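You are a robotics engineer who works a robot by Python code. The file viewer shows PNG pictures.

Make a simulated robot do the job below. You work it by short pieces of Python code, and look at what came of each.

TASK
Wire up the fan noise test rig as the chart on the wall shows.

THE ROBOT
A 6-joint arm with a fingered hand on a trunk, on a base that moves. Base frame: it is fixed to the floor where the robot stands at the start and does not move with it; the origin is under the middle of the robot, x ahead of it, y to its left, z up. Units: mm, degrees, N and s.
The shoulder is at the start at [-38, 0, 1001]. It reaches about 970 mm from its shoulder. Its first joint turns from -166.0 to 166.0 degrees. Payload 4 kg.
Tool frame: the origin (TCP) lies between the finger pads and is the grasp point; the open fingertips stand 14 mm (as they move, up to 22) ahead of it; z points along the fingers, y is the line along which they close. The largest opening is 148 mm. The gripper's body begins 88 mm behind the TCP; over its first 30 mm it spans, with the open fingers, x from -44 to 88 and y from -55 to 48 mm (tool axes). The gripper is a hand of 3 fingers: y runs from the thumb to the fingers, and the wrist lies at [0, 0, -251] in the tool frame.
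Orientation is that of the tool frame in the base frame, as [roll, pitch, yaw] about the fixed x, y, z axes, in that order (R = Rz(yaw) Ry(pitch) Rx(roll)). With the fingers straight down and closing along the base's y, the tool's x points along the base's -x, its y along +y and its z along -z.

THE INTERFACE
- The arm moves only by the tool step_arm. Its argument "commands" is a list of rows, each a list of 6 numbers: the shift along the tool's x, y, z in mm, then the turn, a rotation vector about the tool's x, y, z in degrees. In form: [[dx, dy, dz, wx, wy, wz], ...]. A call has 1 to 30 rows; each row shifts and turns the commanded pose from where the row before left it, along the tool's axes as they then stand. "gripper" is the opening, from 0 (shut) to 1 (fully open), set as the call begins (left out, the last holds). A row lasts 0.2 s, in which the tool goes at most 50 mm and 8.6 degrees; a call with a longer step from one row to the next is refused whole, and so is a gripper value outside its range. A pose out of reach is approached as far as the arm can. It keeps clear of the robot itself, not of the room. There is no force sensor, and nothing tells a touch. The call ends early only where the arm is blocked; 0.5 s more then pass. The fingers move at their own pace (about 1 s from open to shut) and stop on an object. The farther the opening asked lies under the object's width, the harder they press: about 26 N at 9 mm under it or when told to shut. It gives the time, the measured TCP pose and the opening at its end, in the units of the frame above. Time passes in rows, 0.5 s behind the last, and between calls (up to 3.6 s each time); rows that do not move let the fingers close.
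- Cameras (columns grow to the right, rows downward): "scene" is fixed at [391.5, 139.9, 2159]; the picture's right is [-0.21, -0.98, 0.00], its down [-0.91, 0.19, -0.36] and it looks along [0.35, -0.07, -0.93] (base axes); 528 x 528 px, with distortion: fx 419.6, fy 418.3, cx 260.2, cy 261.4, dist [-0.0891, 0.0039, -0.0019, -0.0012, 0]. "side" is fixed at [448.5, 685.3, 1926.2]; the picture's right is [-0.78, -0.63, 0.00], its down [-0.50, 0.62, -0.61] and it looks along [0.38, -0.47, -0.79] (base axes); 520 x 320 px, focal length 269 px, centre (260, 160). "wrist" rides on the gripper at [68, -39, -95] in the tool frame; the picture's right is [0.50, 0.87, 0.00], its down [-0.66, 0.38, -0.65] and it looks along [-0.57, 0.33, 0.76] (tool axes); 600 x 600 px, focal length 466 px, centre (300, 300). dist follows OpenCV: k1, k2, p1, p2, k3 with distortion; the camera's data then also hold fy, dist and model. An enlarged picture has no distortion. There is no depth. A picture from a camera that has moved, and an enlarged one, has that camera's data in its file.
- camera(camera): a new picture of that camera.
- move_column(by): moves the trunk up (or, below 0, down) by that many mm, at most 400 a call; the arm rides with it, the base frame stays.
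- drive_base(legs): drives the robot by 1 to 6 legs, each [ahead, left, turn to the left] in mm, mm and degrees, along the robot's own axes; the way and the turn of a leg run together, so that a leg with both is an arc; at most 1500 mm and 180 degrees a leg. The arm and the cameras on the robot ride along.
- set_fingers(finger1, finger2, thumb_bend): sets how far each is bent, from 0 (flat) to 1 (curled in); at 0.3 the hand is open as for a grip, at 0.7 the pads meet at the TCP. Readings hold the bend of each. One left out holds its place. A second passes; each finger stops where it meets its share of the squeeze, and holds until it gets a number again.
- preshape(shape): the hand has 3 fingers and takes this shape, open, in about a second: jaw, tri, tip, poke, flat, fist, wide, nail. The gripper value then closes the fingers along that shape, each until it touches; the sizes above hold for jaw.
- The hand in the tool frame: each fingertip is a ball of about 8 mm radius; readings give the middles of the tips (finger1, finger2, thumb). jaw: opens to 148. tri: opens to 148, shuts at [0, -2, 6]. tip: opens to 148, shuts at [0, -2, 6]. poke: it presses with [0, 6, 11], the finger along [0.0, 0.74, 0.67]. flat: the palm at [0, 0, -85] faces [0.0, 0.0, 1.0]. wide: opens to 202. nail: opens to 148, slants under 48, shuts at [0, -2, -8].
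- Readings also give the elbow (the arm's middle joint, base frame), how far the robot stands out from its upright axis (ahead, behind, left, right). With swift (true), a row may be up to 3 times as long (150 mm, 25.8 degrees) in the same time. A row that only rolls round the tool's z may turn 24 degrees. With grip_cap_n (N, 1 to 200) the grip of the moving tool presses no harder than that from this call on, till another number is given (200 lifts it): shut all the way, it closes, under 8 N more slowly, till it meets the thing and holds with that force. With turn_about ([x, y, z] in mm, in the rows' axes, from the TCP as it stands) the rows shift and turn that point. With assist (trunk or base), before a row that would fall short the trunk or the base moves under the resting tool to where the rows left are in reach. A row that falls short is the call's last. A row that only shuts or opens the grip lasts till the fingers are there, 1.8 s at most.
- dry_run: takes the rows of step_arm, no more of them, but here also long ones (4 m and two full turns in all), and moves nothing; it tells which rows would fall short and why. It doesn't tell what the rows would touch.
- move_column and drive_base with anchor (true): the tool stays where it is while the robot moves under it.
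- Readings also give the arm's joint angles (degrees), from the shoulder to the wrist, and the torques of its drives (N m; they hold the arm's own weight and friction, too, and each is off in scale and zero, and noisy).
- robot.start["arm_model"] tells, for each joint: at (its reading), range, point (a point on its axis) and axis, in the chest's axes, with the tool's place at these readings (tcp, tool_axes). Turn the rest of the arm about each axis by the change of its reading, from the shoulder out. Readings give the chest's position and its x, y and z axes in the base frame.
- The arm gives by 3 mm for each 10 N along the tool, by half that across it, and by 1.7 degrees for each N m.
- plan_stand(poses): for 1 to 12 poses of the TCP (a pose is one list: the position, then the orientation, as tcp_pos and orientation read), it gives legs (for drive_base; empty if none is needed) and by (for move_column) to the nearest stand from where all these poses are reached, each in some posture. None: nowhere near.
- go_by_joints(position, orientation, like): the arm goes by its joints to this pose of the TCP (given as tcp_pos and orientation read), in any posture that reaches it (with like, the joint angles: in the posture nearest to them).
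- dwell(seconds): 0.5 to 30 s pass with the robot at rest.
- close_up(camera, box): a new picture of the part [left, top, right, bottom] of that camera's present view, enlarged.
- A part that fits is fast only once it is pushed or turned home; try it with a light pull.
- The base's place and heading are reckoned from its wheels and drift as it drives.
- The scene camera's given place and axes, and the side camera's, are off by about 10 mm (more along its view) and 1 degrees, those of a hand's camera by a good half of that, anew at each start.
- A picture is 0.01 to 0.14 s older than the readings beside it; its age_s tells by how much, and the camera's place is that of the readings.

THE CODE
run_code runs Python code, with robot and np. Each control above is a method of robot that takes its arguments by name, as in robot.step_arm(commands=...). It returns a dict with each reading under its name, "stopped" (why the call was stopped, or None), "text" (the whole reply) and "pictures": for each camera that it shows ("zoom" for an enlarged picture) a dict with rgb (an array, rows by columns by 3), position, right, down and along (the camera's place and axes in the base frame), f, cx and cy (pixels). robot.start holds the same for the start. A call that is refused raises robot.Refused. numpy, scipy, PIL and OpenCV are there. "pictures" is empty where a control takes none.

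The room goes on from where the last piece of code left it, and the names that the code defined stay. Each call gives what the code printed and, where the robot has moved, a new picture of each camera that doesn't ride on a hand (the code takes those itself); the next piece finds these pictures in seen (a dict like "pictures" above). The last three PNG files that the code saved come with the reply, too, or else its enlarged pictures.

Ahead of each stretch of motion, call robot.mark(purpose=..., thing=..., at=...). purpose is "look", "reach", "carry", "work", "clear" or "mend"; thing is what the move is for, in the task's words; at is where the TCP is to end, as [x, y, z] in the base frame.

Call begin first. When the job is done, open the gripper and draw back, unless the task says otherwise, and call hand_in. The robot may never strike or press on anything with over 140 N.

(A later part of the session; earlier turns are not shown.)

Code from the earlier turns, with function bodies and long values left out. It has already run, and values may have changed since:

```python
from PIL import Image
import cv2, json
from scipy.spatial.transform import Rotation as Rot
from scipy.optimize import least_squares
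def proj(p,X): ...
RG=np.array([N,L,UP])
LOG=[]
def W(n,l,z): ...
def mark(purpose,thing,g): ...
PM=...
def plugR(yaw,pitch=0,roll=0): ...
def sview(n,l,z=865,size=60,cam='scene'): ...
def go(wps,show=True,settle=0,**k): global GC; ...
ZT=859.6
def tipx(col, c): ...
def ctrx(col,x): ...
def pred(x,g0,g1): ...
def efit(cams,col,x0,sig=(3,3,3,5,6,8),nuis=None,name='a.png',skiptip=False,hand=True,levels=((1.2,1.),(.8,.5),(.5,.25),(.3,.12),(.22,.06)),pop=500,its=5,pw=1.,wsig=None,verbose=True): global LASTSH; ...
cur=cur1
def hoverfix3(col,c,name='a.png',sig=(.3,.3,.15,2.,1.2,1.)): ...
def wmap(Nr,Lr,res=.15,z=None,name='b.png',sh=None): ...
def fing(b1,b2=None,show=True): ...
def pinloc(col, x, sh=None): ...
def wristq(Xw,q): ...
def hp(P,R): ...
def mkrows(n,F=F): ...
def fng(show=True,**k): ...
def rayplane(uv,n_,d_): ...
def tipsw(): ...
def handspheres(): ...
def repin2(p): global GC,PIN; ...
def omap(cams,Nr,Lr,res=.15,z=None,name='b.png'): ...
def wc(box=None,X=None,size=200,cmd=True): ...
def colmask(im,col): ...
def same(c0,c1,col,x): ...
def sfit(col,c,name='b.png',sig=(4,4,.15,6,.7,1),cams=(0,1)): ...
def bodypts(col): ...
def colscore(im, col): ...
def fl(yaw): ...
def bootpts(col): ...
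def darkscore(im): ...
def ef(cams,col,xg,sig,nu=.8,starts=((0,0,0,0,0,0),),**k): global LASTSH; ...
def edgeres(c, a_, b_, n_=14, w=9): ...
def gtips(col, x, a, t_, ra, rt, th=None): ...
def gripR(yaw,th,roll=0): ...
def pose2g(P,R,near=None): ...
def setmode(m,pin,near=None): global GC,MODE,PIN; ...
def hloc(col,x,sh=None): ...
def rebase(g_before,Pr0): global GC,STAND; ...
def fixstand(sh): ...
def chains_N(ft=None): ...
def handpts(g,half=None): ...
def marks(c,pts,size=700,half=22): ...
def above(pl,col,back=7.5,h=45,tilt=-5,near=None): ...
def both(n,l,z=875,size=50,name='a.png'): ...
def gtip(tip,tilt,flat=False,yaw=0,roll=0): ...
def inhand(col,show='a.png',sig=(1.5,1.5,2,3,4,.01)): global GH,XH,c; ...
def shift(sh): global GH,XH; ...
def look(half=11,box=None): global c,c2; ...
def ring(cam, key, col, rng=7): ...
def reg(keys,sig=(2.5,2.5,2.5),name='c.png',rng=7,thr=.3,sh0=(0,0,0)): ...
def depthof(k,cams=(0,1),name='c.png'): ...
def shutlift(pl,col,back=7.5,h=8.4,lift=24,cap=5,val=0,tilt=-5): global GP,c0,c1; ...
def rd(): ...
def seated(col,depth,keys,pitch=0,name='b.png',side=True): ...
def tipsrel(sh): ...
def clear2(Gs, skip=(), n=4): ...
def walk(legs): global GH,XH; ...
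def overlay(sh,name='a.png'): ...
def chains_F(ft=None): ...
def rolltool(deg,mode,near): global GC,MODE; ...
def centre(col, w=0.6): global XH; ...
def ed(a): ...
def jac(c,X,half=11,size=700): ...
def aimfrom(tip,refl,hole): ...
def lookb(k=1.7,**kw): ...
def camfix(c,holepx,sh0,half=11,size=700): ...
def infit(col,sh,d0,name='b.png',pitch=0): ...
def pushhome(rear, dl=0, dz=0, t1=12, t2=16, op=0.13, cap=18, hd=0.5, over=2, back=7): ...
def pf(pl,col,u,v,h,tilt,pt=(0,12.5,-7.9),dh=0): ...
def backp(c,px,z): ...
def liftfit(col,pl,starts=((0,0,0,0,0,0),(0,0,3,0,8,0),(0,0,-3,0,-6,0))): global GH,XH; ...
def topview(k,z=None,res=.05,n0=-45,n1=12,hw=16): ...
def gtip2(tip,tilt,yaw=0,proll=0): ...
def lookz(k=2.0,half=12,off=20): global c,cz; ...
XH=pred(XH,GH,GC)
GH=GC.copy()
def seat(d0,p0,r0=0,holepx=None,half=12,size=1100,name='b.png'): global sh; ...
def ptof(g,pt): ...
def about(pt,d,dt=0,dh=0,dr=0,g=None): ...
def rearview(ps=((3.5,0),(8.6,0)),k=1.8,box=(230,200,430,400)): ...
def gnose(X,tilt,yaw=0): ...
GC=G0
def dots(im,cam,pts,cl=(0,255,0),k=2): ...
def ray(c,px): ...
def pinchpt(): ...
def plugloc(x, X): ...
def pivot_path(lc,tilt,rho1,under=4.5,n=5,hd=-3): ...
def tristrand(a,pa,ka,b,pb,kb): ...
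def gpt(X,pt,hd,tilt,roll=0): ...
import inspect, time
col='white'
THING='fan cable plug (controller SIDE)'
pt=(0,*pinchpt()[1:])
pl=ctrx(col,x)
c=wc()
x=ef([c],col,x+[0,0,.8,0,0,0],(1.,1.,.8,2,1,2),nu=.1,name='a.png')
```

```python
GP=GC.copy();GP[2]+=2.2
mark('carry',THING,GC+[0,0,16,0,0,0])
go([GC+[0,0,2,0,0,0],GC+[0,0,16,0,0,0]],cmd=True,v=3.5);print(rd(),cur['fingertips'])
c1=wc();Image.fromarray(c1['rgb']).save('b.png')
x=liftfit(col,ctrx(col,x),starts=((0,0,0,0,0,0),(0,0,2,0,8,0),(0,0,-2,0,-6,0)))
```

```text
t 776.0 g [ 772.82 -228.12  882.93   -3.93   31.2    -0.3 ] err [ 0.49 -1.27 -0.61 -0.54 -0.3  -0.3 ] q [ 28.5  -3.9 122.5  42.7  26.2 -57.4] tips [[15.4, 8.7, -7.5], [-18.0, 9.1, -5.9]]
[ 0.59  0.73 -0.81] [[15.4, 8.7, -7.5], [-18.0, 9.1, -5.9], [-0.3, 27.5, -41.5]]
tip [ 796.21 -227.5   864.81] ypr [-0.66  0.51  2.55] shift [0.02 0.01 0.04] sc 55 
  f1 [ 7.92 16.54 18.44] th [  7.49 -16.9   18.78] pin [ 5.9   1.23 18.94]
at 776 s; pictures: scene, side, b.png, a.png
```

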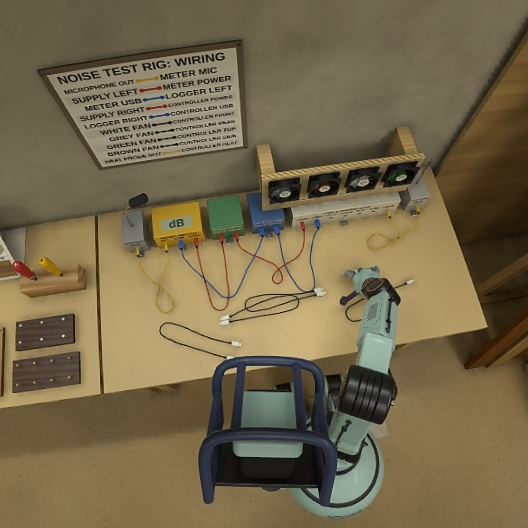

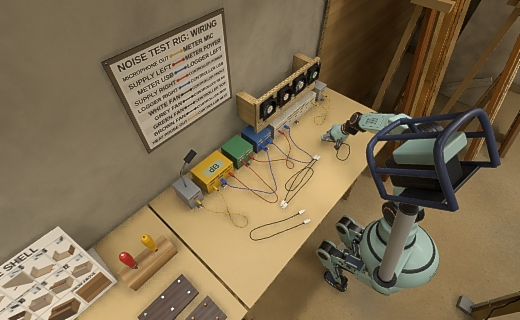

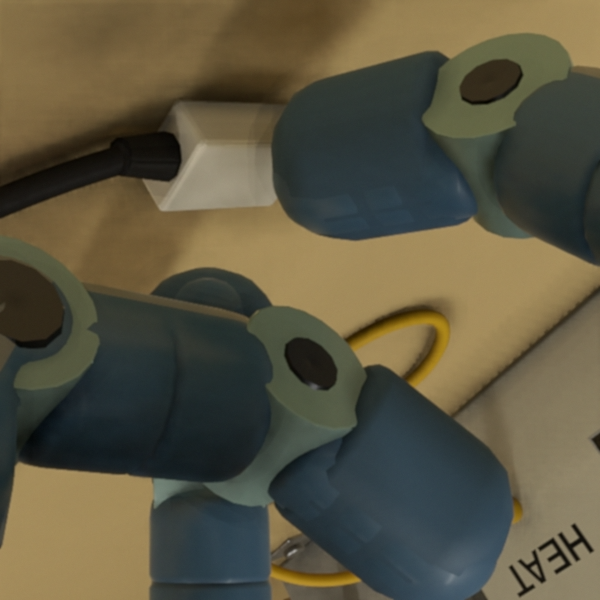

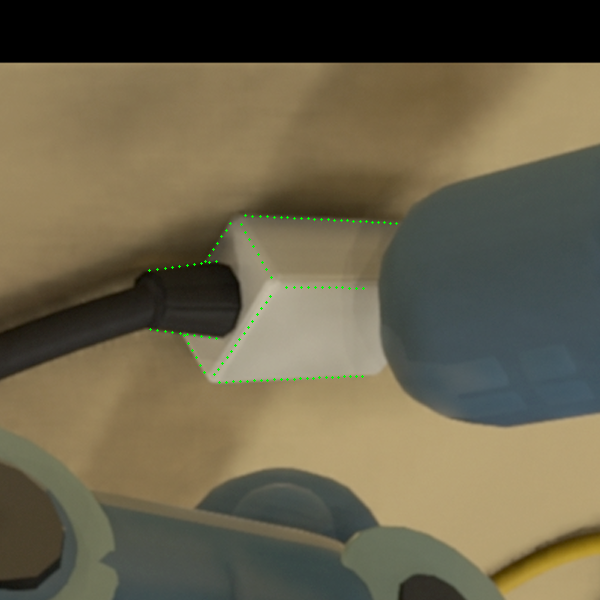

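```python
for E in LOG:
    if not E.get('fingertips'): continue
    R_=Rot.from_euler('xyz',E['orientation'],degrees=True).as_matrix();tp=np.array(E['fingertips'])@R_.T+E['tcp_pos'];h=tp[:,2]-ZT
    if h[:2].min()<11.2: print(E['time'],'tilt',round(np.degrees(np.arcsin(R_[2,1]))),'h',h.round(1),'gap',round(E['fingertips'][0][0]-E['fingertips'][1][0],1),'z',round(E['fingertips'][0][2]),E['shape'],'tq',E['joint torques'][1],E['joint torques'][3])
```

```text
16.2 tilt -45 h [10.1  9.7 26.2] gap 35.0 z 5 fingers tq -12.78 -4.36
17.5 tilt -45 h [ 9.4 10.2 27.9] gap 23.3 z 8 fingers tq -12.95 -4.43
21.9 tilt -45 h [ 9.6  9.7 26.3] gap 35.9 z 4 fingers tq -12.92 -4.53
23.2 tilt -45 h [ 9.4  8.6 25.5] gap 25.6 z 6 fingers tq -13.88 -4.88
27.3 tilt -45 h [ 8.4  9.8 26. ] gap 35.7 z 5 fingers tq -12.23 -3.18
28.2 tilt -45 h [ 9.6 10.4 27.2] gap 25.9 z 6 fingers tq -11.9 -4.04
29.0 tilt -45 h [ 9.7 10.5 27.3] gap 25.9 z 6 fingers tq -12.08 -3.71
29.6 tilt -45 h [ 9.7 10.5 27.3] gap 25.9 z 6 fingers tq -12.09 -3.77
30.2 tilt -45 h [ 9.7 10.5 27.3] gap 25.9 z 6 fingers tq -11.86 -3.72
36.4 tilt 45 h [11.3 10.8 55.4] gap 36.5 z 6 fingers tq -14.82 -5.44
36.8 tilt 45 h [10.3  9.8 54.4] gap 36.5 z 6 fingers tq -15.68 -5.52
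37.5 tilt 45 h [ 9.9  9.7 54. ] gap 37.5 z 6 fingers tq -13.81 -5.51
39.5 tilt 45 h [ 9.4  9.6 58.5] gap 22.5 z 9 fingers tq -12.05 -4.79
59.1 tilt 35 h [10.6 10.5 48. ] gap 35.4 z -8 fingers tq -24.14 -7.99
59.7 tilt 35 h [10.3 10.2 47.7] gap 35.4 z -8 fingers tq -23.47 -6.57
60.5 tilt 35 h [11.4 10.9 45.6] gap 35.7 z -8 fingers tq -21.68 -5.54
61.3 tilt 35 h [10.7 10.4 44. ] gap 35.1 z -8 fingers tq -24.2 -8.15
62.6 tilt 36 h [10.8 10.4 54.9] gap 24.2 z -3 fingers tq -17.21 -3.44
68.8 tilt 48 h [ 8.9  9.5 56.4] gap 24.0 z 10 fingers tq -19.67 -5.64
83.6 tilt 48 h [ 9.6 10.5 56.3] gap 24.3 z 8 fingers tq -22.2 -6.43
122.3 tilt 44 h [11.5  9.6 56.8] gap 25.9 z 7 fingers tq -20.18 -5.98
163.3 tilt 44 h [11.5 10.3 58.9] gap 24.8 z 7 fingers tq -18.44 -5.9
175.8 tilt 44 h [10.7 11.7 58.1] gap 25.8 z 8 fingers tq -16.07 -5.34
179.0 tilt 38 h [11.3  9.8 56.8] gap 34.6 z 6 fingers tq -17.99 -6.7
180.2 tilt 38 h [10.9 12.  60.8] gap 23.9 z 9 fingers tq -14.38 -4.46
192.4 tilt 45 h [ 9.9  9.9 59.9] gap 28.0 z 10 fingers tq -11.35 -3.38
193.8 tilt 45 h [11.1 10.7 59. ] gap 29.9 z 7 fingers tq -14.07 -5.16
204.5 tilt 47 h [ 8.8 10.6 56.5] gap 28.2 z 8 fingers tq -19.31 -6.4
223.6 tilt 47 h [ 9.9 12.1 57.3] gap 28.0 z 7 fingers tq -19.68 -6.15
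225.3 tilt 47 h [10.8 14.4 57.5] gap 26.0 z 7 fingers tq -16.86 -6.3
228.2 tilt 49 h [11.3 11.2 53.4] gap 40.4 z 6 fingers tq -19.51 -7.45
229.4 tilt 49 h [11.  10.3 58. ] gap 25.5 z 7 fingers tq -16.33 -4.38
231.1 tilt 33 h [10.8  9.4 61.8] gap 27.0 z 7 fingers tq -17.64 -5.33
233.8 tilt 12 h [ 9.8  9.7 57.4] gap 35.4 z 6 fingers tq -21.75 -6.46
235.2 tilt 12 h [12.2 10.9 61.1] gap 26.7 z 6 fingers tq -18.79 -3.94
236.9 tilt 12 h [15.8 11.  61.3] gap 35.3 z 5 fingers tq -17.98 -3.5
240.0 tilt 45 h [10.5 11.3 53.5] gap 38.6 z 6 fingers tq -19.59 -6.57
241.2 tilt 45 h [10.8 10.1 56.3] gap 27.9 z 6 fingers tq -16.9 -4.83
242.2 tilt 45 h [ 9.7 10.4 54.3] gap 40.3 z 6 fingers tq -19.75 -7.0
249.0 tilt -45 h [ 9.2  8.8 28.6] gap 35.9 z 6 fingers tq -20.27 -7.1
250.1 tilt -45 h [12.3 10.9 29. ] gap 26.6 z 6 fingers tq -19.86 -7.36
251.3 tilt -45 h [10.   9.9 28.2] gap 32.5 z 6 fingers tq -19.63 -7.27
252.0 tilt -45 h [ 8.6  7.5 25.4] gap 31.6 z 5 fingers tq -17.73 -5.3
253.3 tilt -45 h [ 9.5  9.5 27.9] gap 29.1 z 4 fingers tq -16.31 -4.49
277.9 tilt -45 h [ 9.2  9.4 25.3] gap 27.6 z 6 fingers tq -16.82 -4.34
278.8 tilt -45 h [10.   9.9 26. ] gap 20.9 z 7 fingers tq -15.55 -4.19
282.0 tilt -45 h [ 7.9  8.  25. ] gap 26.8 z 6 fingers tq -16.93 -5.68
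283.1 tilt -45 h [ 9.3  8.9 26.4] gap 21.2 z 5 fingers tq -16.37 -5.6
299.5 tilt 0 h [ 7.5 40.  10. ] gap -19.0 z -1 fingers tq -15.82 -6.18
300.7 tilt 0 h [ 9.9 40.2 10.5] gap -20.6 z -3 fingers tq -15.84 -6.34
308.0 tilt 4 h [ 8.5 40.   8.9] gap -18.8 z -1 fingers tq -15.08 -5.24
309.0 tilt 4 h [10.  40.6 10.3] gap -20.0 z -2 fingers tq -15.52 -5.73
311.1 tilt 3 h [ 9.  39.8  9.4] gap -20.0 z -2 fingers tq -17.96 -5.68
315.6 tilt 6 h [ 9.  39.5  9. ] gap -20.0 z -1 fingers tq -14.11 -5.37
316.5 tilt 6 h [ 9.  39.5  8. ] gap -20.0 z -1 fingers tq -14.36 -5.53
318.6 tilt 4 h [10.4 41.6 10.4] gap -19.8 z -1 fingers tq -14.82 -5.76
319.4 tilt 4 h [10.4 41.6 10.3] gap -19.8 z -1 fingers tq -15.27 -5.57
319.9 tilt 4 h [ 9.3 40.6  9.3] gap -19.8 z -1 fingers tq -14.76 -5.94
320.9 tilt 4 h [ 9.  40.3  9.7] gap -19.8 z -1 fingers tq -15.58 -5.81
323.6 tilt 4 h [ 9.3 41.6 10.9] gap -18.8 z 0 fingers tq -14.7 -5.48
324.4 tilt 4 h [ 9.4 41.2 10.3] gap -18.3 z -1 fingers tq -15.47 -6.34
326.7 tilt 4 h [ 9.7 40.4  9.4] gap -19.6 z -2 fingers tq -15.61 -5.51
338.9 tilt 4 h [ 7.7 41.4 10.9] gap -17.3 z 1 fingers tq -17.01 -5.65
340.5 tilt 4 h [ 9.2 42.1 10.4] gap -18.8 z 0 fingers tq -15.29 -5.8
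347.1 tilt 4 h [10.6 44.  12.6] gap -15.9 z 0 fingers tq -15.39 -6.11
348.9 tilt 6 h [ 8.5 40.5  9.3] gap -17.9 z 0 fingers tq -15.62 -5.6
350.3 tilt 6 h [ 9.1 42.6 12.8] gap -17.1 z 1 fingers tq -14.13 -5.52
353.4 tilt 8 h [10.5 44.  14.8] gap -16.9 z 2 fingers tq -7.38 -3.83
355.3 tilt 8 h [10.  39.5  8.7] gap -21.1 z -1 fingers tq -9.94 -6.32
356.7 tilt 5 h [ 6.8 37.   6.8] gap -21.9 z -1 fingers tq -9.6 -6.29
358.9 tilt 5 h [ 7.9 38.5  5.6] gap -18.4 z -2 fingers tq -10.09 -7.44
360.2 tilt 5 h [ 8.8 39.9  6.9] gap -20.3 z 0 fingers tq -9.68 -6.37
367.1 tilt -5 h [ 8.5  8.7 12.5] gap 32.6 z -8 nail tq -11.93 -5.28
372.5 tilt -5 h [ 9.6  8.  11.6] gap 21.6 z -9 nail tq -12.13 -5.5
397.2 tilt -5 h [ 7.9  8.7 11.9] gap 37.5 z -8 nail tq -13.02 -5.8
402.4 tilt -5 h [ 9.7  8.6 12.5] gap 22.6 z -9 nail tq -12.96 -6.1
439.5 tilt -5 h [ 8.3  8.2 11.6] gap 42.0 z -8 nail tq -22.52 -7.0
440.9 tilt -5 h [ 8.2  8.3 12. ] gap 30.8 z -8 nail tq -22.49 -7.53
449.1 tilt -4 h [ 9.8  9.9 13.5] gap 29.6 z -8 nail tq -16.28 -7.13
450.1 tilt -4 h [ 9.4 10.  12.8] gap 40.0 z -8 nail tq -16.58 -6.59
455.6 tilt -8 h [ 8.9  8.8 13.5] gap 34.7 z -8 nail tq -13.27 -6.39
456.7 tilt -8 h [ 8.6  8.2 12.5] gap 20.4 z -7 nail tq -13.22 -6.3
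482.3 tilt -5 h [ 8.6  8.9 12.8] gap 35.9 z -8 nail tq -18.56 -6.82
485.0 tilt -5 h [11.6 11.  12.9] gap 15.4 z -10 nail tq -18.66 -6.89
488.5 tilt -5 h [ 8.6  8.1 11.4] gap 36.3 z -9 nail tq -17.93 -6.48
493.8 tilt -5 h [ 8.4  9.5 10.7] gap 23.8 z -8 nail tq -18.23 -6.23
520.6 tilt 32 h [10.5 10.4 56.8] gap 38.8 z 6 fingers tq -13.7 -6.19
521.3 tilt 32 h [11.1 11.4 56.5] gap 38.2 z 6 fingers tq -11.74 -5.21
522.2 tilt 32 h [ 9.2 10.8 58.9] gap 32.7 z 10 fingers tq -8.24 -2.42
529.1 tilt -38 h [ 9.7  8.9 32.6] gap 39.6 z 5 fingers tq -11.12 -5.06
530.0 tilt -38 h [10.1  9.7 32.1] gap 40.7 z 6 fingers tq -13.27 -6.1
531.3 tilt -38 h [ 9.8  9.7 32.6] gap 30.2 z 4 fingers tq -11.51 -4.64
539.0 tilt -5 h [10.1  9.8 13.4] gap 42.9 z -9 nail tq -19.24 -6.29
540.7 tilt -5 h [ 9.  10.4 12.9] gap 28.3 z -7 nail tq -19.87 -6.83
559.0 tilt -7 h [ 8.4  8.4 12.4] gap 32.6 z -8 nail tq -15.63 -6.24
560.6 tilt -7 h [ 8.8  9.5 13. ] gap 20.8 z -8 nail tq -16.0 -6.82
613.1 tilt -8 h [ 8.   8.2 12.4] gap 33.9 z -8 nail tq -19.59 -6.8
614.8 tilt -8 h [ 9.3 10.4 13.7] gap 20.0 z -8 nail tq -19.5 -6.47
638.0 tilt -6 h [10.8 10.6 14.9] gap 41.8 z -8 nail tq -13.32 -6.67
638.9 tilt -5 h [ 9.9 11.2 13.3] gap 41.3 z -8 nail tq -12.66 -4.88
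640.6 tilt -5 h [10.9 11.2 15.1] gap 29.0 z -8 nail tq -12.13 -4.76
653.8 tilt -5 h [ 9.   8.3 12.6] gap 42.5 z -9 nail tq -13.64 -5.13
658.1 tilt -5 h [ 9.9  9.5 12.1] gap 29.9 z -9 nail tq -13.5 -5.45
675.6 tilt -6 h [ 8.3  8.8 12. ] gap 42.4 z -8 nail tq -19.49 -5.55
676.7 tilt -5 h [10.2 10.3 12.4] gap 30.3 z -10 nail tq -20.02 -6.47
709.1 tilt -6 h [ 9.3  9.  12.6] gap 39.0 z -8 nail tq -16.93 -6.52
710.9 tilt -6 h [ 9.5  9.5 14.3] gap 26.5 z -8 nail tq -16.55 -6.55
751.5 tilt 0 h [10.1 10.8  9.8] gap 39.1 z -8 nail tq -23.12 -6.9
753.1 tilt 0 h [8.5 8.6 8.7] gap 16.5 z -6 nail tq -22.68 -7.06
769.0 tilt 28 h [10.9 11.7 46.9] gap 35.3 z -8 fingers tq -11.36 -6.07
771.2 tilt 35 h [10.7 11.4 47.3] gap 35.3 z -8 fingers tq -10.94 -5.08
771.9 tilt 35 h [10.7 10.9 47.1] gap 33.9 z -8 fingers tq -9.55 -4.82
772.5 tilt 31 h [10.8 10.9 47.8] gap 34.8 z -8 fingers tq -10.07 -4.94
773.2 tilt 31 h [11.4 11.2 48.2] gap 34.7 z -9 fingers tq -10.58 -6.14
774.1 tilt 31 h [11.1 10.9 50.2] gap 31.2 z -7 fingers tq -9.56 -3.93
at 776 s; pictures: none, as the robot has not moved
```

```python
pl=ctrx(col,x)
gP=GC+[-.3,0,-12.6,0,0,0];mark('mend',THING,gP)
go([gP],cmd=True,v=6,grip_cap_n=26);print(rd())
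def hts():
    R_=Rot.from_euler('xyz',cur['orientation'],degrees=True).as_matrix();return (np.array(cur['fingertips'])@R_.T+cur['tcp_pos'])[:,2]-ZT
print(hts())
c=wc();x=ef([c],col,tipx(col,pl),(1.,1.,.8,2,.5,.5),nu=.1,name='a.png');print(ctrx(col,x),x[2]-ZT,cur['joint torques'])
```

```text
t 776.9 g [ 772.6  -227.74  872.63   -3.93   31.2    -0.3 ] err [ 0.57 -0.89  1.69 -0.54 -0.3  -0.3 ] q [ 28.2  -2.8 123.4  45.4  24.7 -60.3] tips [[15.4, 8.7, -7.5], [-18.0, 9.1, -5.9]]
[0.67 1.11 1.49]
[13.14 12.15 51.93]
tip [ 796.22 -227.69  863.77] ypr [-0.39  0.3   0.37] shift [ 0.   -0.    0.01] sc 0 
  f1 [ 7.53 16.04  7.39] th [  6.95 -17.39   6.46] pin [5.44 0.72 7.3 ]
[ 777.47 -227.56   -0.39] 4.167588151067321 [2.51, -11.93, 0.76, -6.38, 0.34, -0.33, 0.05]
at 777 s; pictures: scene, side, a.png
```

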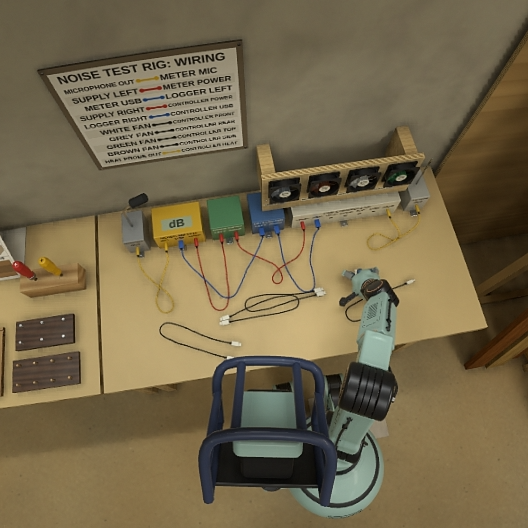

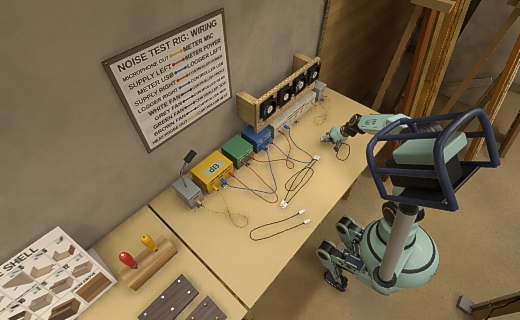

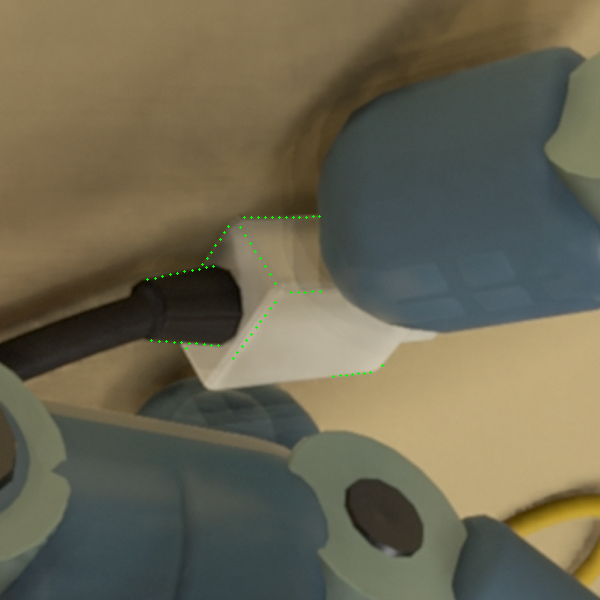

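```python
fng(a=1,b=1)
print(rd(),hts(),cur['joint torques'])
c=wc();x=ef([c],col,x,(1.,1.,.8,2,1,3),nu=.1,name='a.png');print(ctrx(col,x),x[2]-ZT)
both(pl[0],pl[1],865,24,name='c.png')
```

```text
t 778.0 bend [0.73, 0.71, 1.0] [[11.4, 3.9, -8.9], [-14.2, 5.2, -7.9], [-0.2, 28.1, -41.0]] w 27.2
[0.36 1.3  1.69] [12.07 12.03 52.13] [2.53, -10.94, 0.63, -5.27, 0.14, -0.29, 0.04]
tip [ 792.54 -229.66  862.39] ypr [1.16 0.5  0.19] shift [0.04 0.03 0.03] sc -52 
  f1 [ 6.63 14.92  7.6 ] th [  6.23 -10.73   7.52] pin [9.27 3.28 8.74]
[ 773.79 -230.04    1.16] 2.7897670836545103
at 778 s; pictures: scene, side, a.png, c.png
```

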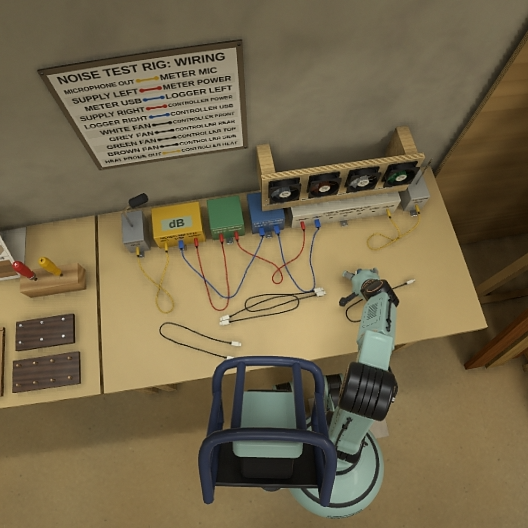

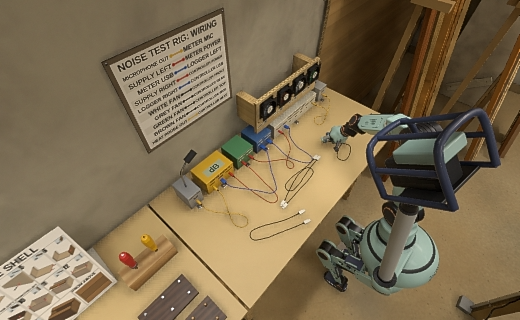

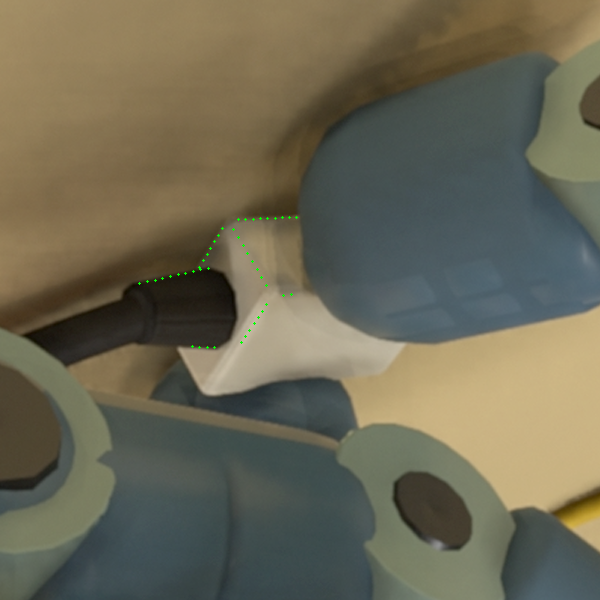

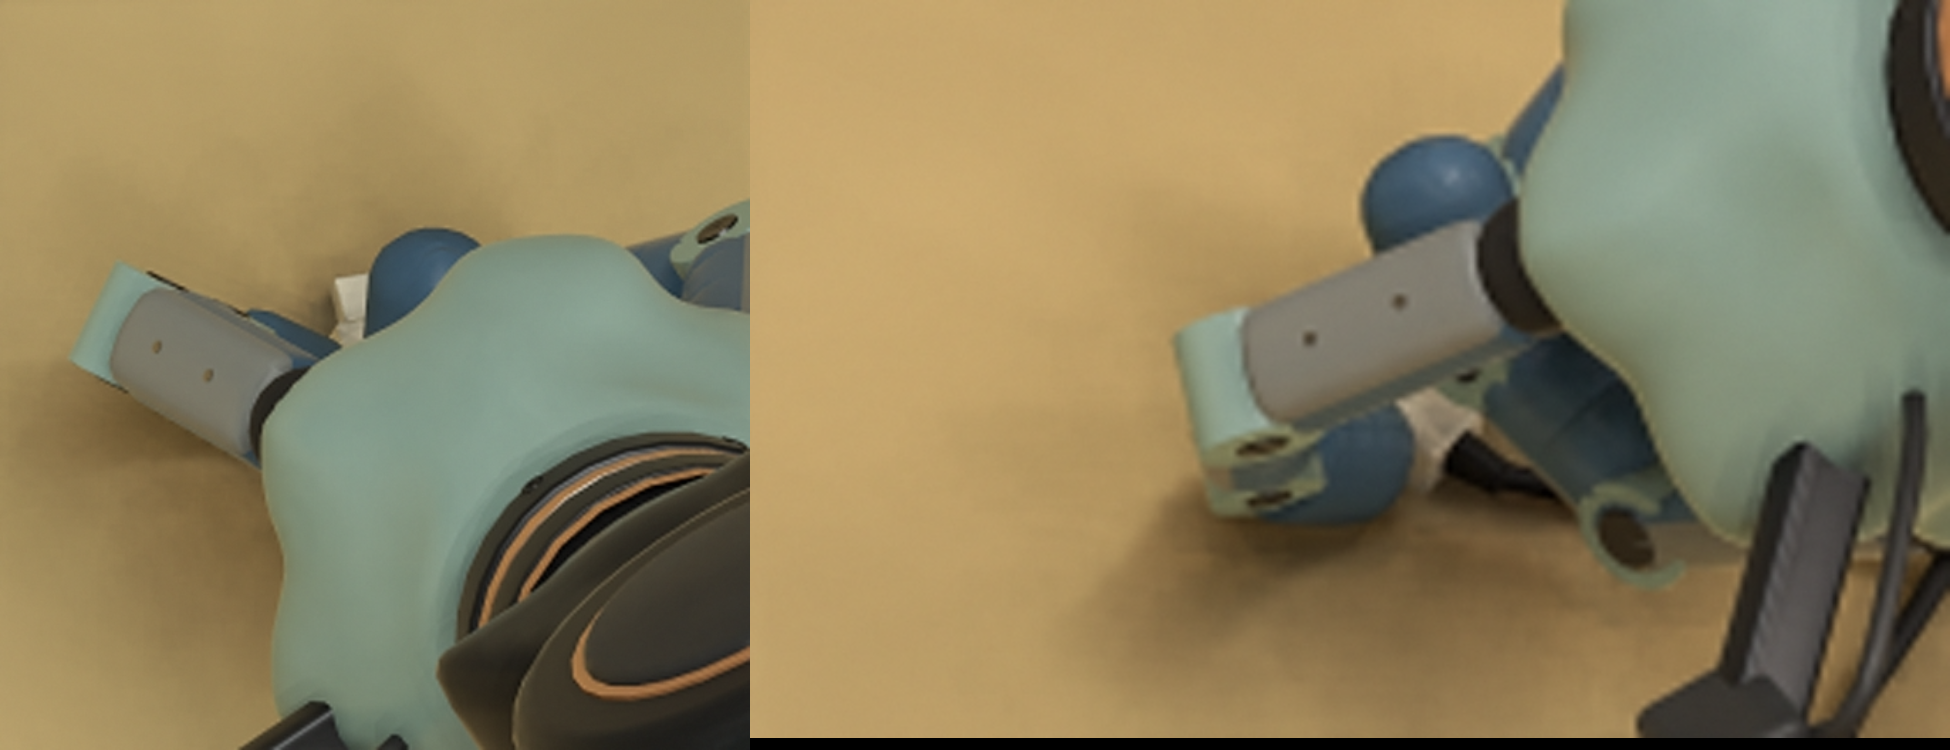

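```python
GP=GC.copy();GP[2]+=1.8
mark('carry',THING,GC+[0,0,22,0,0,0])
go([GC+[0,0,22,0,0,0]],cmd=True,v=6);print(rd(),cur['fingertips'])
c1=wc();Image.fromarray(c1['rgb']).save('b.png')
x=liftfit(col,ctrx(col,x),starts=((0,0,0,0,0,0),(0,0,2,0,8,0),(0,0,-2,0,-6,0)))
```

```text
t 779.5 g [ 772.58 -227.35  893.43   -3.93   31.2    -0.2 ] err [ 0.55 -0.51  0.49 -0.54 -0.3  -0.2 ] q [ 28.7  -4.9 121.8  40.6  27.6 -55.2] tips [[11.8, 3.3, -9.8], [-14.2, 5.2, -7.9]]
[0.65 1.49 0.29] [[11.8, 3.3, -9.8], [-14.2, 5.2, -7.9], [0.1, 27.0, -41.5]]
tip [ 792.81 -228.85  884.38] ypr [4.24 0.53 4.62] shift [-0.    0.   -0.01] sc -51 
  f1 [ 6.18 16.42  6.8 ] th [ 5.31 -9.66  8.28] pin [9.1  4.22 8.42]
at 780 s; pictures: scene, side, b.png, a.png
```

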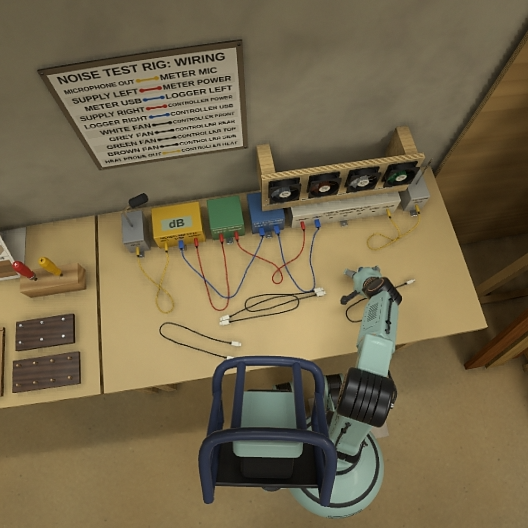

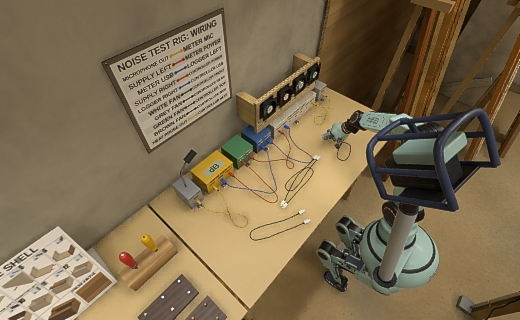

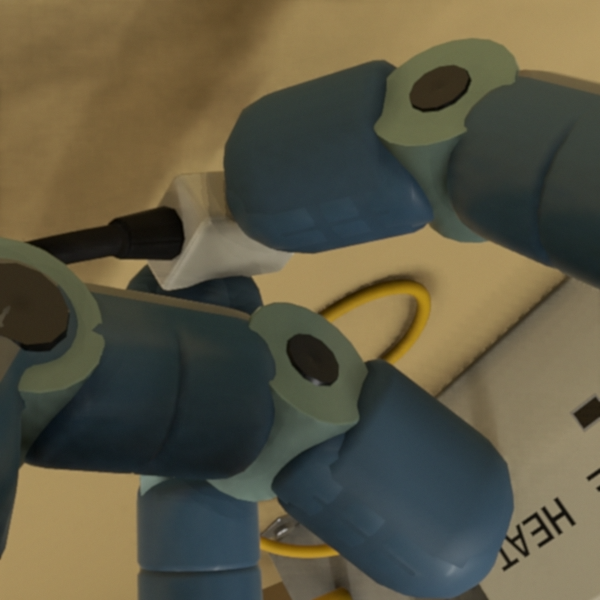

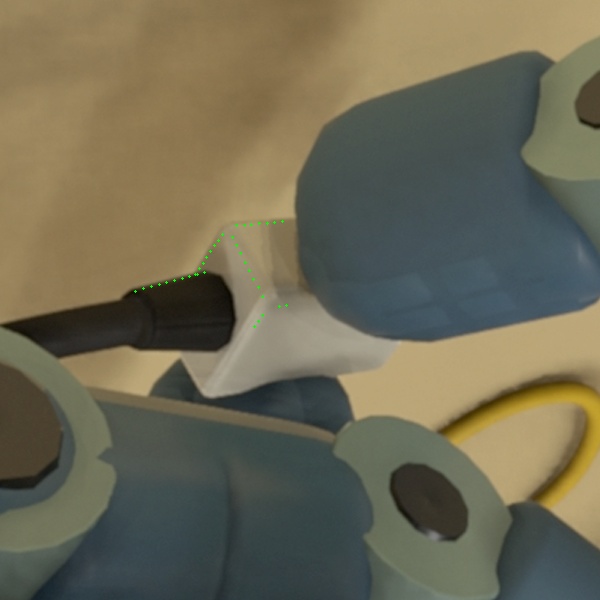

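```python
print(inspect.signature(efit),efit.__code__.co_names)
xp=pred(XH,GH,GC)
cc=wc(X=W(*(xp[:3]-[18,0,0])),size=110);Image.fromarray(cv2.resize(np.clip(cc['rgb']*1.4,0,255).astype(np.uint8),(1200,1200),interpolation=cv2.INTER_CUBIC)).save('a.png');print(cc['rgb'].shape,cc['f'],cc.keys())
both(xp[0]-12,xp[1],xp[2],20,name='c.png')
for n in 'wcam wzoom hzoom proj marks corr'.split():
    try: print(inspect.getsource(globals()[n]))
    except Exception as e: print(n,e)
```

```text
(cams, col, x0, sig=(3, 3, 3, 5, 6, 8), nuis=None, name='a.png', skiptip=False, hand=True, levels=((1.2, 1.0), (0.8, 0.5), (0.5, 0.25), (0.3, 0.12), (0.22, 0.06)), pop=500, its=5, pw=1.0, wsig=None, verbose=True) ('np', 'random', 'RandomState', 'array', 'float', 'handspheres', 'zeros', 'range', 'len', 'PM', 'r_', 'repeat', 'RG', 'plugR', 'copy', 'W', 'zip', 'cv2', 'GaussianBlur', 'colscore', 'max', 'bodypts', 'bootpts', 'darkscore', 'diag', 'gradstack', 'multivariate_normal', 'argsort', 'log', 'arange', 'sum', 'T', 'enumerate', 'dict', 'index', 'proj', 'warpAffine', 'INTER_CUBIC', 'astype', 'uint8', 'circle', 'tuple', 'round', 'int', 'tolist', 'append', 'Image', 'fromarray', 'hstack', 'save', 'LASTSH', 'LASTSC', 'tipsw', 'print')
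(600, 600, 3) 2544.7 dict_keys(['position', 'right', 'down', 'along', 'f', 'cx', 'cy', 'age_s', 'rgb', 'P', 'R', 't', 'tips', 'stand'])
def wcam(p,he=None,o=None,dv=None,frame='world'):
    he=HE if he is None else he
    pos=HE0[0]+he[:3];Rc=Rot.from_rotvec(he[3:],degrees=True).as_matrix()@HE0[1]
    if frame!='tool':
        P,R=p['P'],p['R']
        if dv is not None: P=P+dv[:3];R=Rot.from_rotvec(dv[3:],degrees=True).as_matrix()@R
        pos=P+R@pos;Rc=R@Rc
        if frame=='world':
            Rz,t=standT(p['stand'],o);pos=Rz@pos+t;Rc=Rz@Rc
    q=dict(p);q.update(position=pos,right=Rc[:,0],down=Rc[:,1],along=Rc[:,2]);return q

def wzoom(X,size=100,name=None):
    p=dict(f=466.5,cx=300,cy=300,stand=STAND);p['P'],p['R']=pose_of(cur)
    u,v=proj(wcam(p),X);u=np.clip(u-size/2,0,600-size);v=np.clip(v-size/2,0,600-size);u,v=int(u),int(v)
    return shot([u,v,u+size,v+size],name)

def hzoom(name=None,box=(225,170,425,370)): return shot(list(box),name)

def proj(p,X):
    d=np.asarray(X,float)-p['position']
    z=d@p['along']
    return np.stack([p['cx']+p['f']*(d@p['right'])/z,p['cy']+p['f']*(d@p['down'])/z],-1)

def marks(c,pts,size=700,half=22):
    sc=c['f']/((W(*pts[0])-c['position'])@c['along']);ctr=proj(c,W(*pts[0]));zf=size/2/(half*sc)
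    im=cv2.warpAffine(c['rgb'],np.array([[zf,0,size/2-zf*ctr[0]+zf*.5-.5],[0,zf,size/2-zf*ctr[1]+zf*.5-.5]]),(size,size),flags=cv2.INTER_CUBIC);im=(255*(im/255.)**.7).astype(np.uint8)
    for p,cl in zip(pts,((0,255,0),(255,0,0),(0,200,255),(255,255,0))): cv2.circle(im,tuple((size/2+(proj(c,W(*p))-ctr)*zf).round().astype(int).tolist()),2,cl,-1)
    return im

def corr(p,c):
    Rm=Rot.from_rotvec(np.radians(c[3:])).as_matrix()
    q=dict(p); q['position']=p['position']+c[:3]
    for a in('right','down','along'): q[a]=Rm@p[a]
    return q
at 780 s; pictures: a.png, c.png
```

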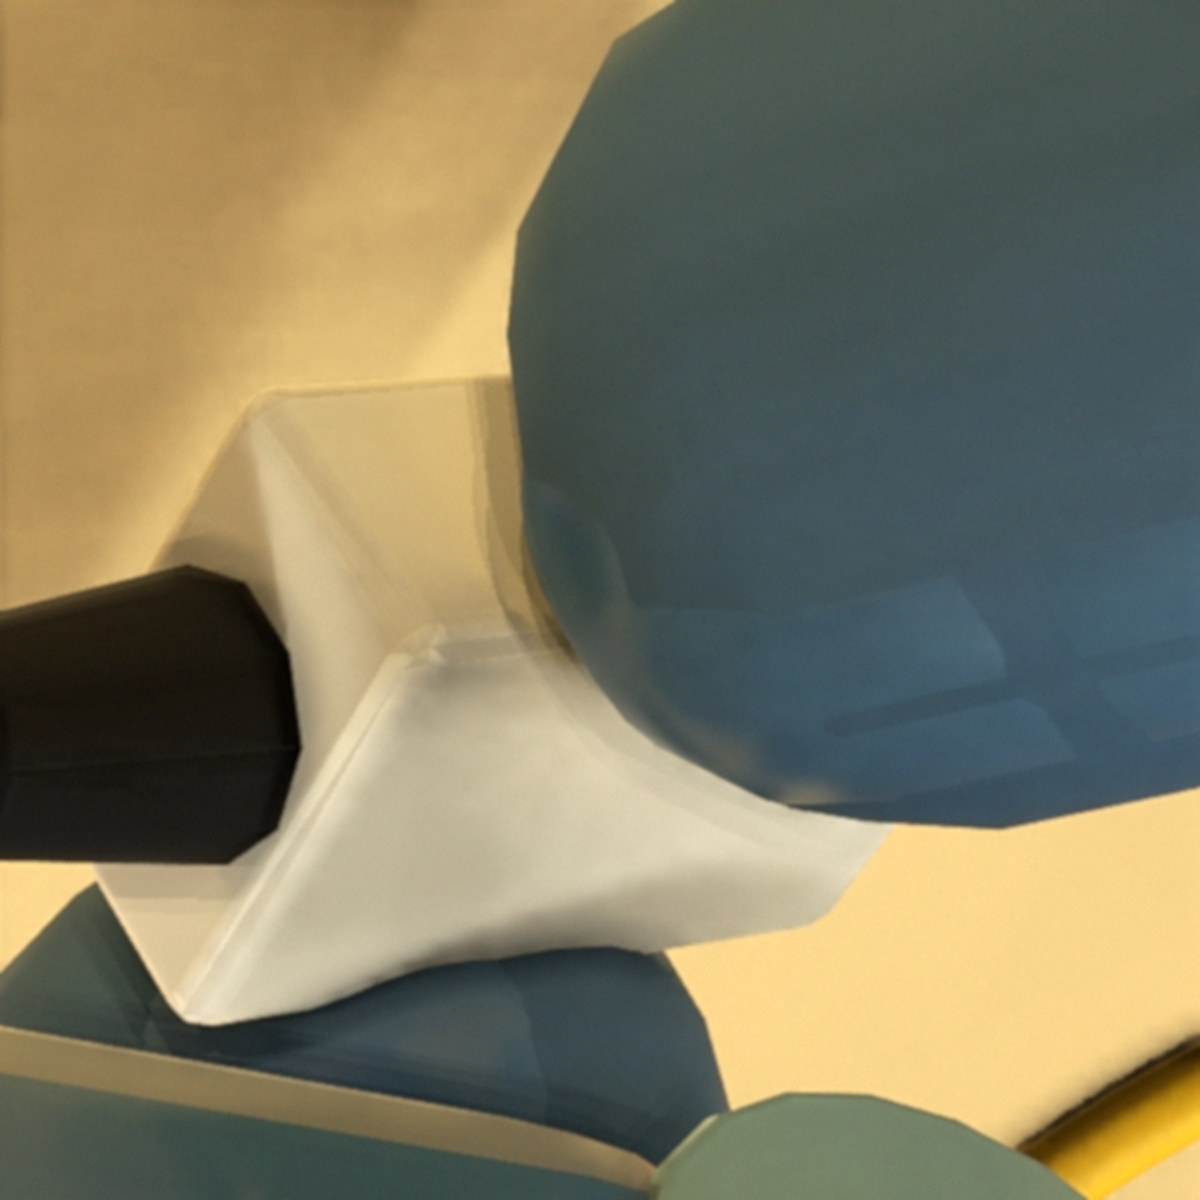

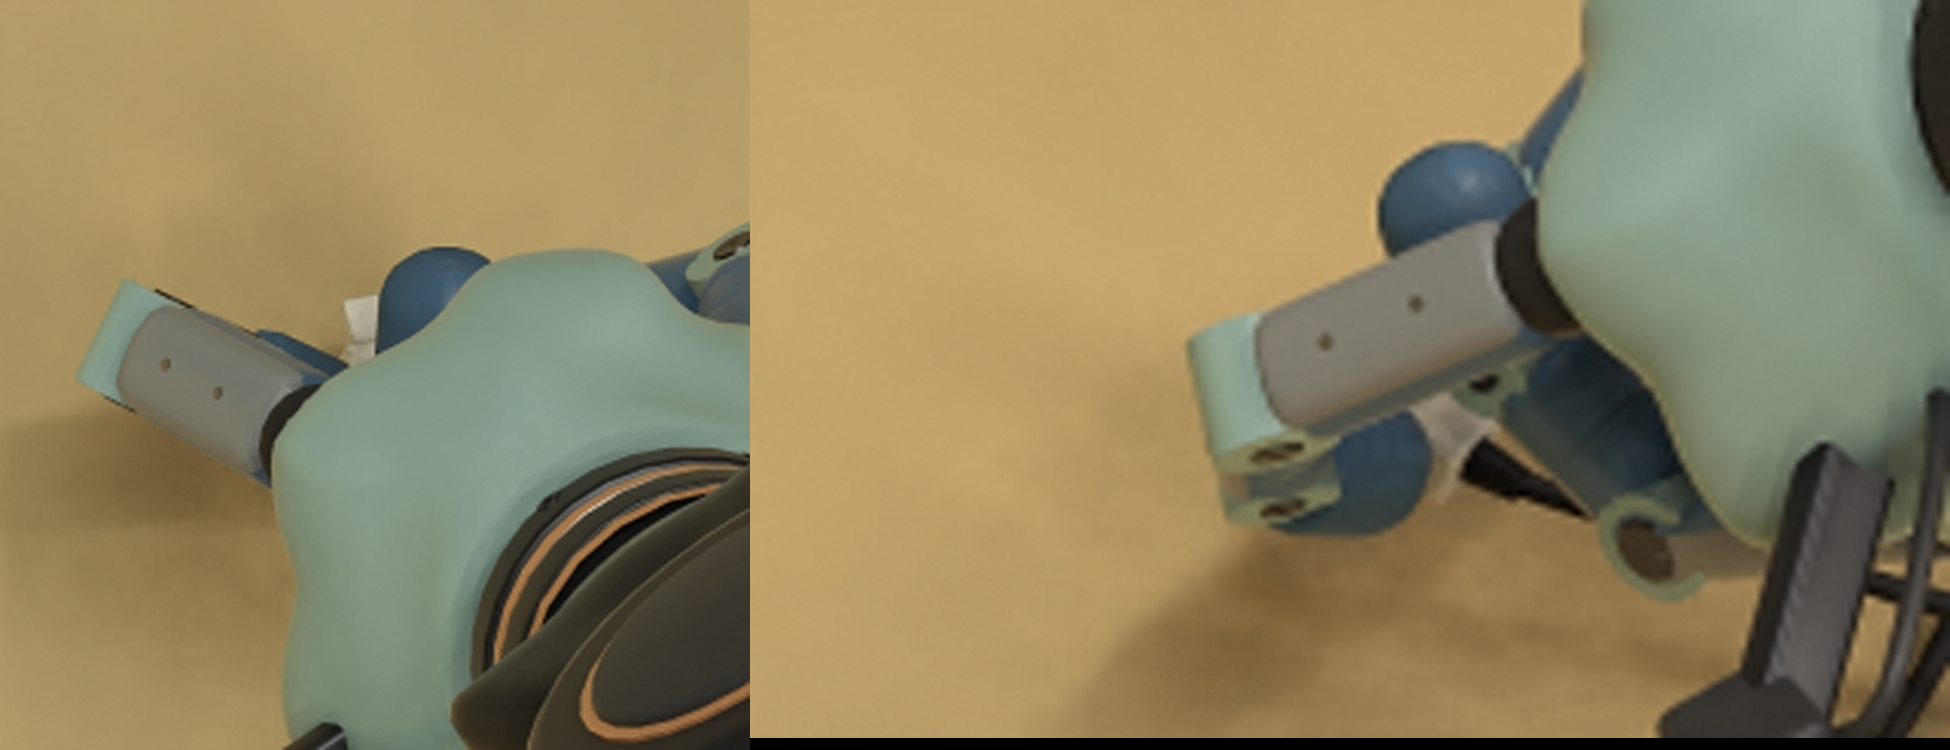

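```python
def boxedge(nm):
    b=PM[col]['b'];t_=PM[col]['t'];X0,X1,Y,Z=-b[0]-t_[0],-t_[0],b[1]/2,b[2]/2
    if nm[0]=='t': X0,X1,Y,Z=-t_[0],0,t_[1]/2,t_[2]/2;nm=nm[1:]
    d={'R':(0,X0),'F':(0,X1),'l':(1,Y),'r':(1,-Y),'U':(2,Z),'D':(2,-Z)};p=np.array([[X0,-Y,-Z],[X1,Y,Z]],float)
    for ch in nm: p[:,d[ch][0]]=d[ch][1]
    return p
def edgefit(cam,E,x0,sig,k=2,spx=3.,name='b.png',quiet=False):
    def res(x):
        Rm=plugR(*x[3:]);o=W(*x[:3]);r=[]
        for nm,(pts,w_) in E.items():
            a,b=proj(cam,o+boxedge(nm)@Rm.T)*k+(k-1)/2;d=(b-a)/np.linalg.norm(b-a)
            r+=[((p[0]-a[0])*d[1]-(p[1]-a[1])*d[0])/spx*w_ for p in pts]
        return np.r_[r,(x-x0)/np.array(sig)]
    o=least_squares(res,np.array(x0,float));x=o.x;cov=np.linalg.inv(o.jac.T@o.jac)
    im=cv2.resize(np.clip(cam['rgb']*1.4,0,255).astype(np.uint8),None,fx=k,fy=k,interpolation=cv2.INTER_CUBIC);drawplug(im,cam,x,k)
    for nm,(pts,w_) in E.items():
        for p in pts: cv2.circle(im,(int(p[0]),int(p[1])),4,(255,0,0),-1)
    Image.fromarray(im).save(name)
    u=RG@(W(*x[:3])-cam['position']);u/=np.linalg.norm(u);Pp=np.eye(3)-np.outer(u,u)
    if not quiet: print('x',x,'sd',np.sqrt(np.diag(cov)),'across',np.sqrt(np.linalg.eigvalsh(Pp@cov[:3,:3]@Pp).clip(0))[1:],'ray',u,'res',(o.fun[:-6]*spx).round())
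    return x
def drawplug(im,cam,x,k=2,cl=(0,255,0)):
    Rm=plugR(*x[3:]);o=W(*x[:3])
    for nm in 'lU lD rU rD RU RD Rl Rr FU Fl FD tlU tlD trU tFU tFl tFD tFr'.split():
        a,b=proj(cam,o+boxedge(nm)@Rm.T)*k+(k-1)/2;cv2.line(im,tuple(a.round().astype(int).tolist()),tuple(b.round().astype(int).tolist()),cl,1,cv2.LINE_AA)
E={'lD':([(290,391),(400,384),(505,377)],1),'RD':([(230,435),(190,500),(165,548)],1),'Rr':([(100,885),(140,948),(170,1000)],1),
   'rU':([(250,1020),(700,944),(800,923)],1),'FU':([(835,905),(880,840)],1),'RU':([(215,975),(300,825),(380,690)],.3),'Rl':([(290,440),(400,600)],.15)}
x=edgefit(cc,E,xp,(3,3,3,6,6,6));print(hloc(col,x,np.zeros(3)))
xs=efit([sview(xp[0]-10,xp[1],xp[2],20)],col,x,sig=(1.5,1.5,.3,1,1,1),hand=False,name='c.png',verbose=False);print(xs,xs[:3]-x[:3],rd())
```

```text
x [ 794.48 -231.74  882.52    1.82   -0.91    1.55] sd [0.36 0.42 0.27 0.44 0.34 0.68] across [0.09 0.17] ray [ 0.73 -0.54 -0.43] res [ 2.  1.  1. -2. -3. -7. -7. -1.  0. -1. -0.  4. -3.  3.  2.  7. 11.  2.  4.]
[[ 3.73 18.    8.87]
 [ 3.98 -8.13  8.95]
 [ 7.15  5.87  9.91]]
[ 793.46 -234.7   882.57    1.34   -0.77    1.25] [-1.02 -2.97  0.06] [0.65 1.49 0.29]
at 780 s; pictures: b.png, c.png
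```

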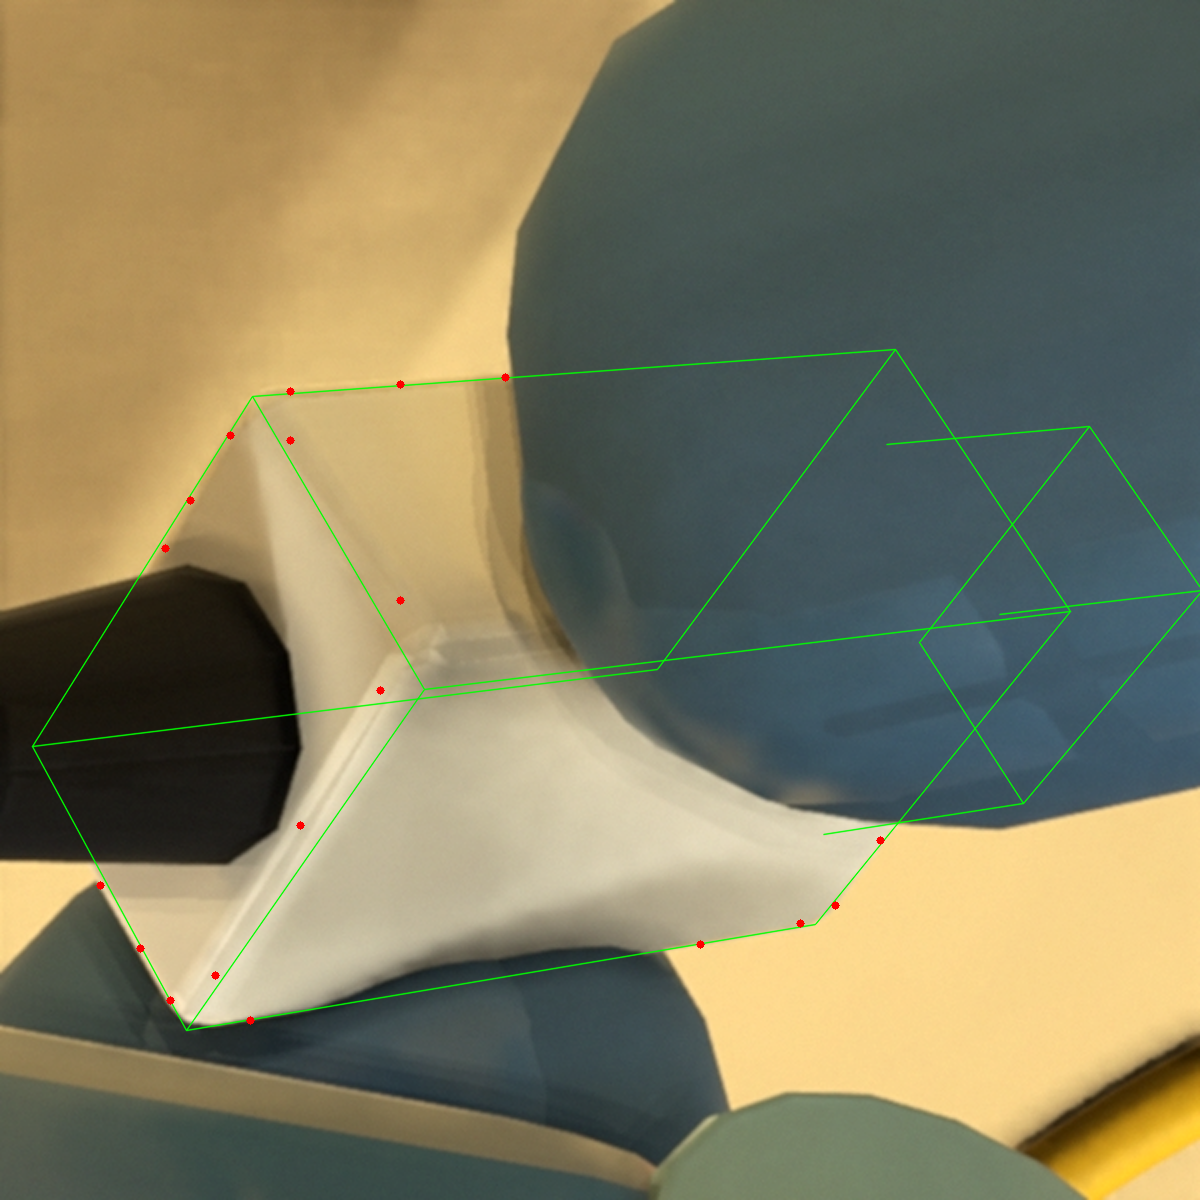

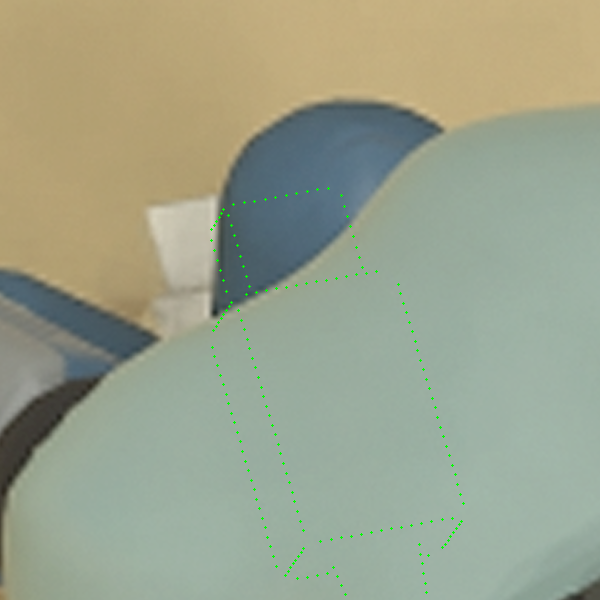

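```python
cs=sview(xp[0]-10,xp[1],xp[2],14);Image.fromarray(cv2.resize(cs['rgb'],None,fx=2,fy=2,interpolation=cv2.INTER_CUBIC)).save('a.png');print(cs['rgb'].shape,cs['f'])
cB=wc(X=W(728,-396,866),size=100);Image.fromarray(cv2.resize(cB['rgb'],None,fx=2,fy=2,interpolation=cv2.INTER_CUBIC)).save('b.png')
cK=sview(624,198,865,16);Image.fromarray(cv2.resize(cK['rgb'],None,fx=2,fy=2,interpolation=cv2.INTER_CUBIC)).save('c.png')
```

```text
(528, 528, 3) 5948.2
at 780 s; pictures: a.png, b.png, c.png
```

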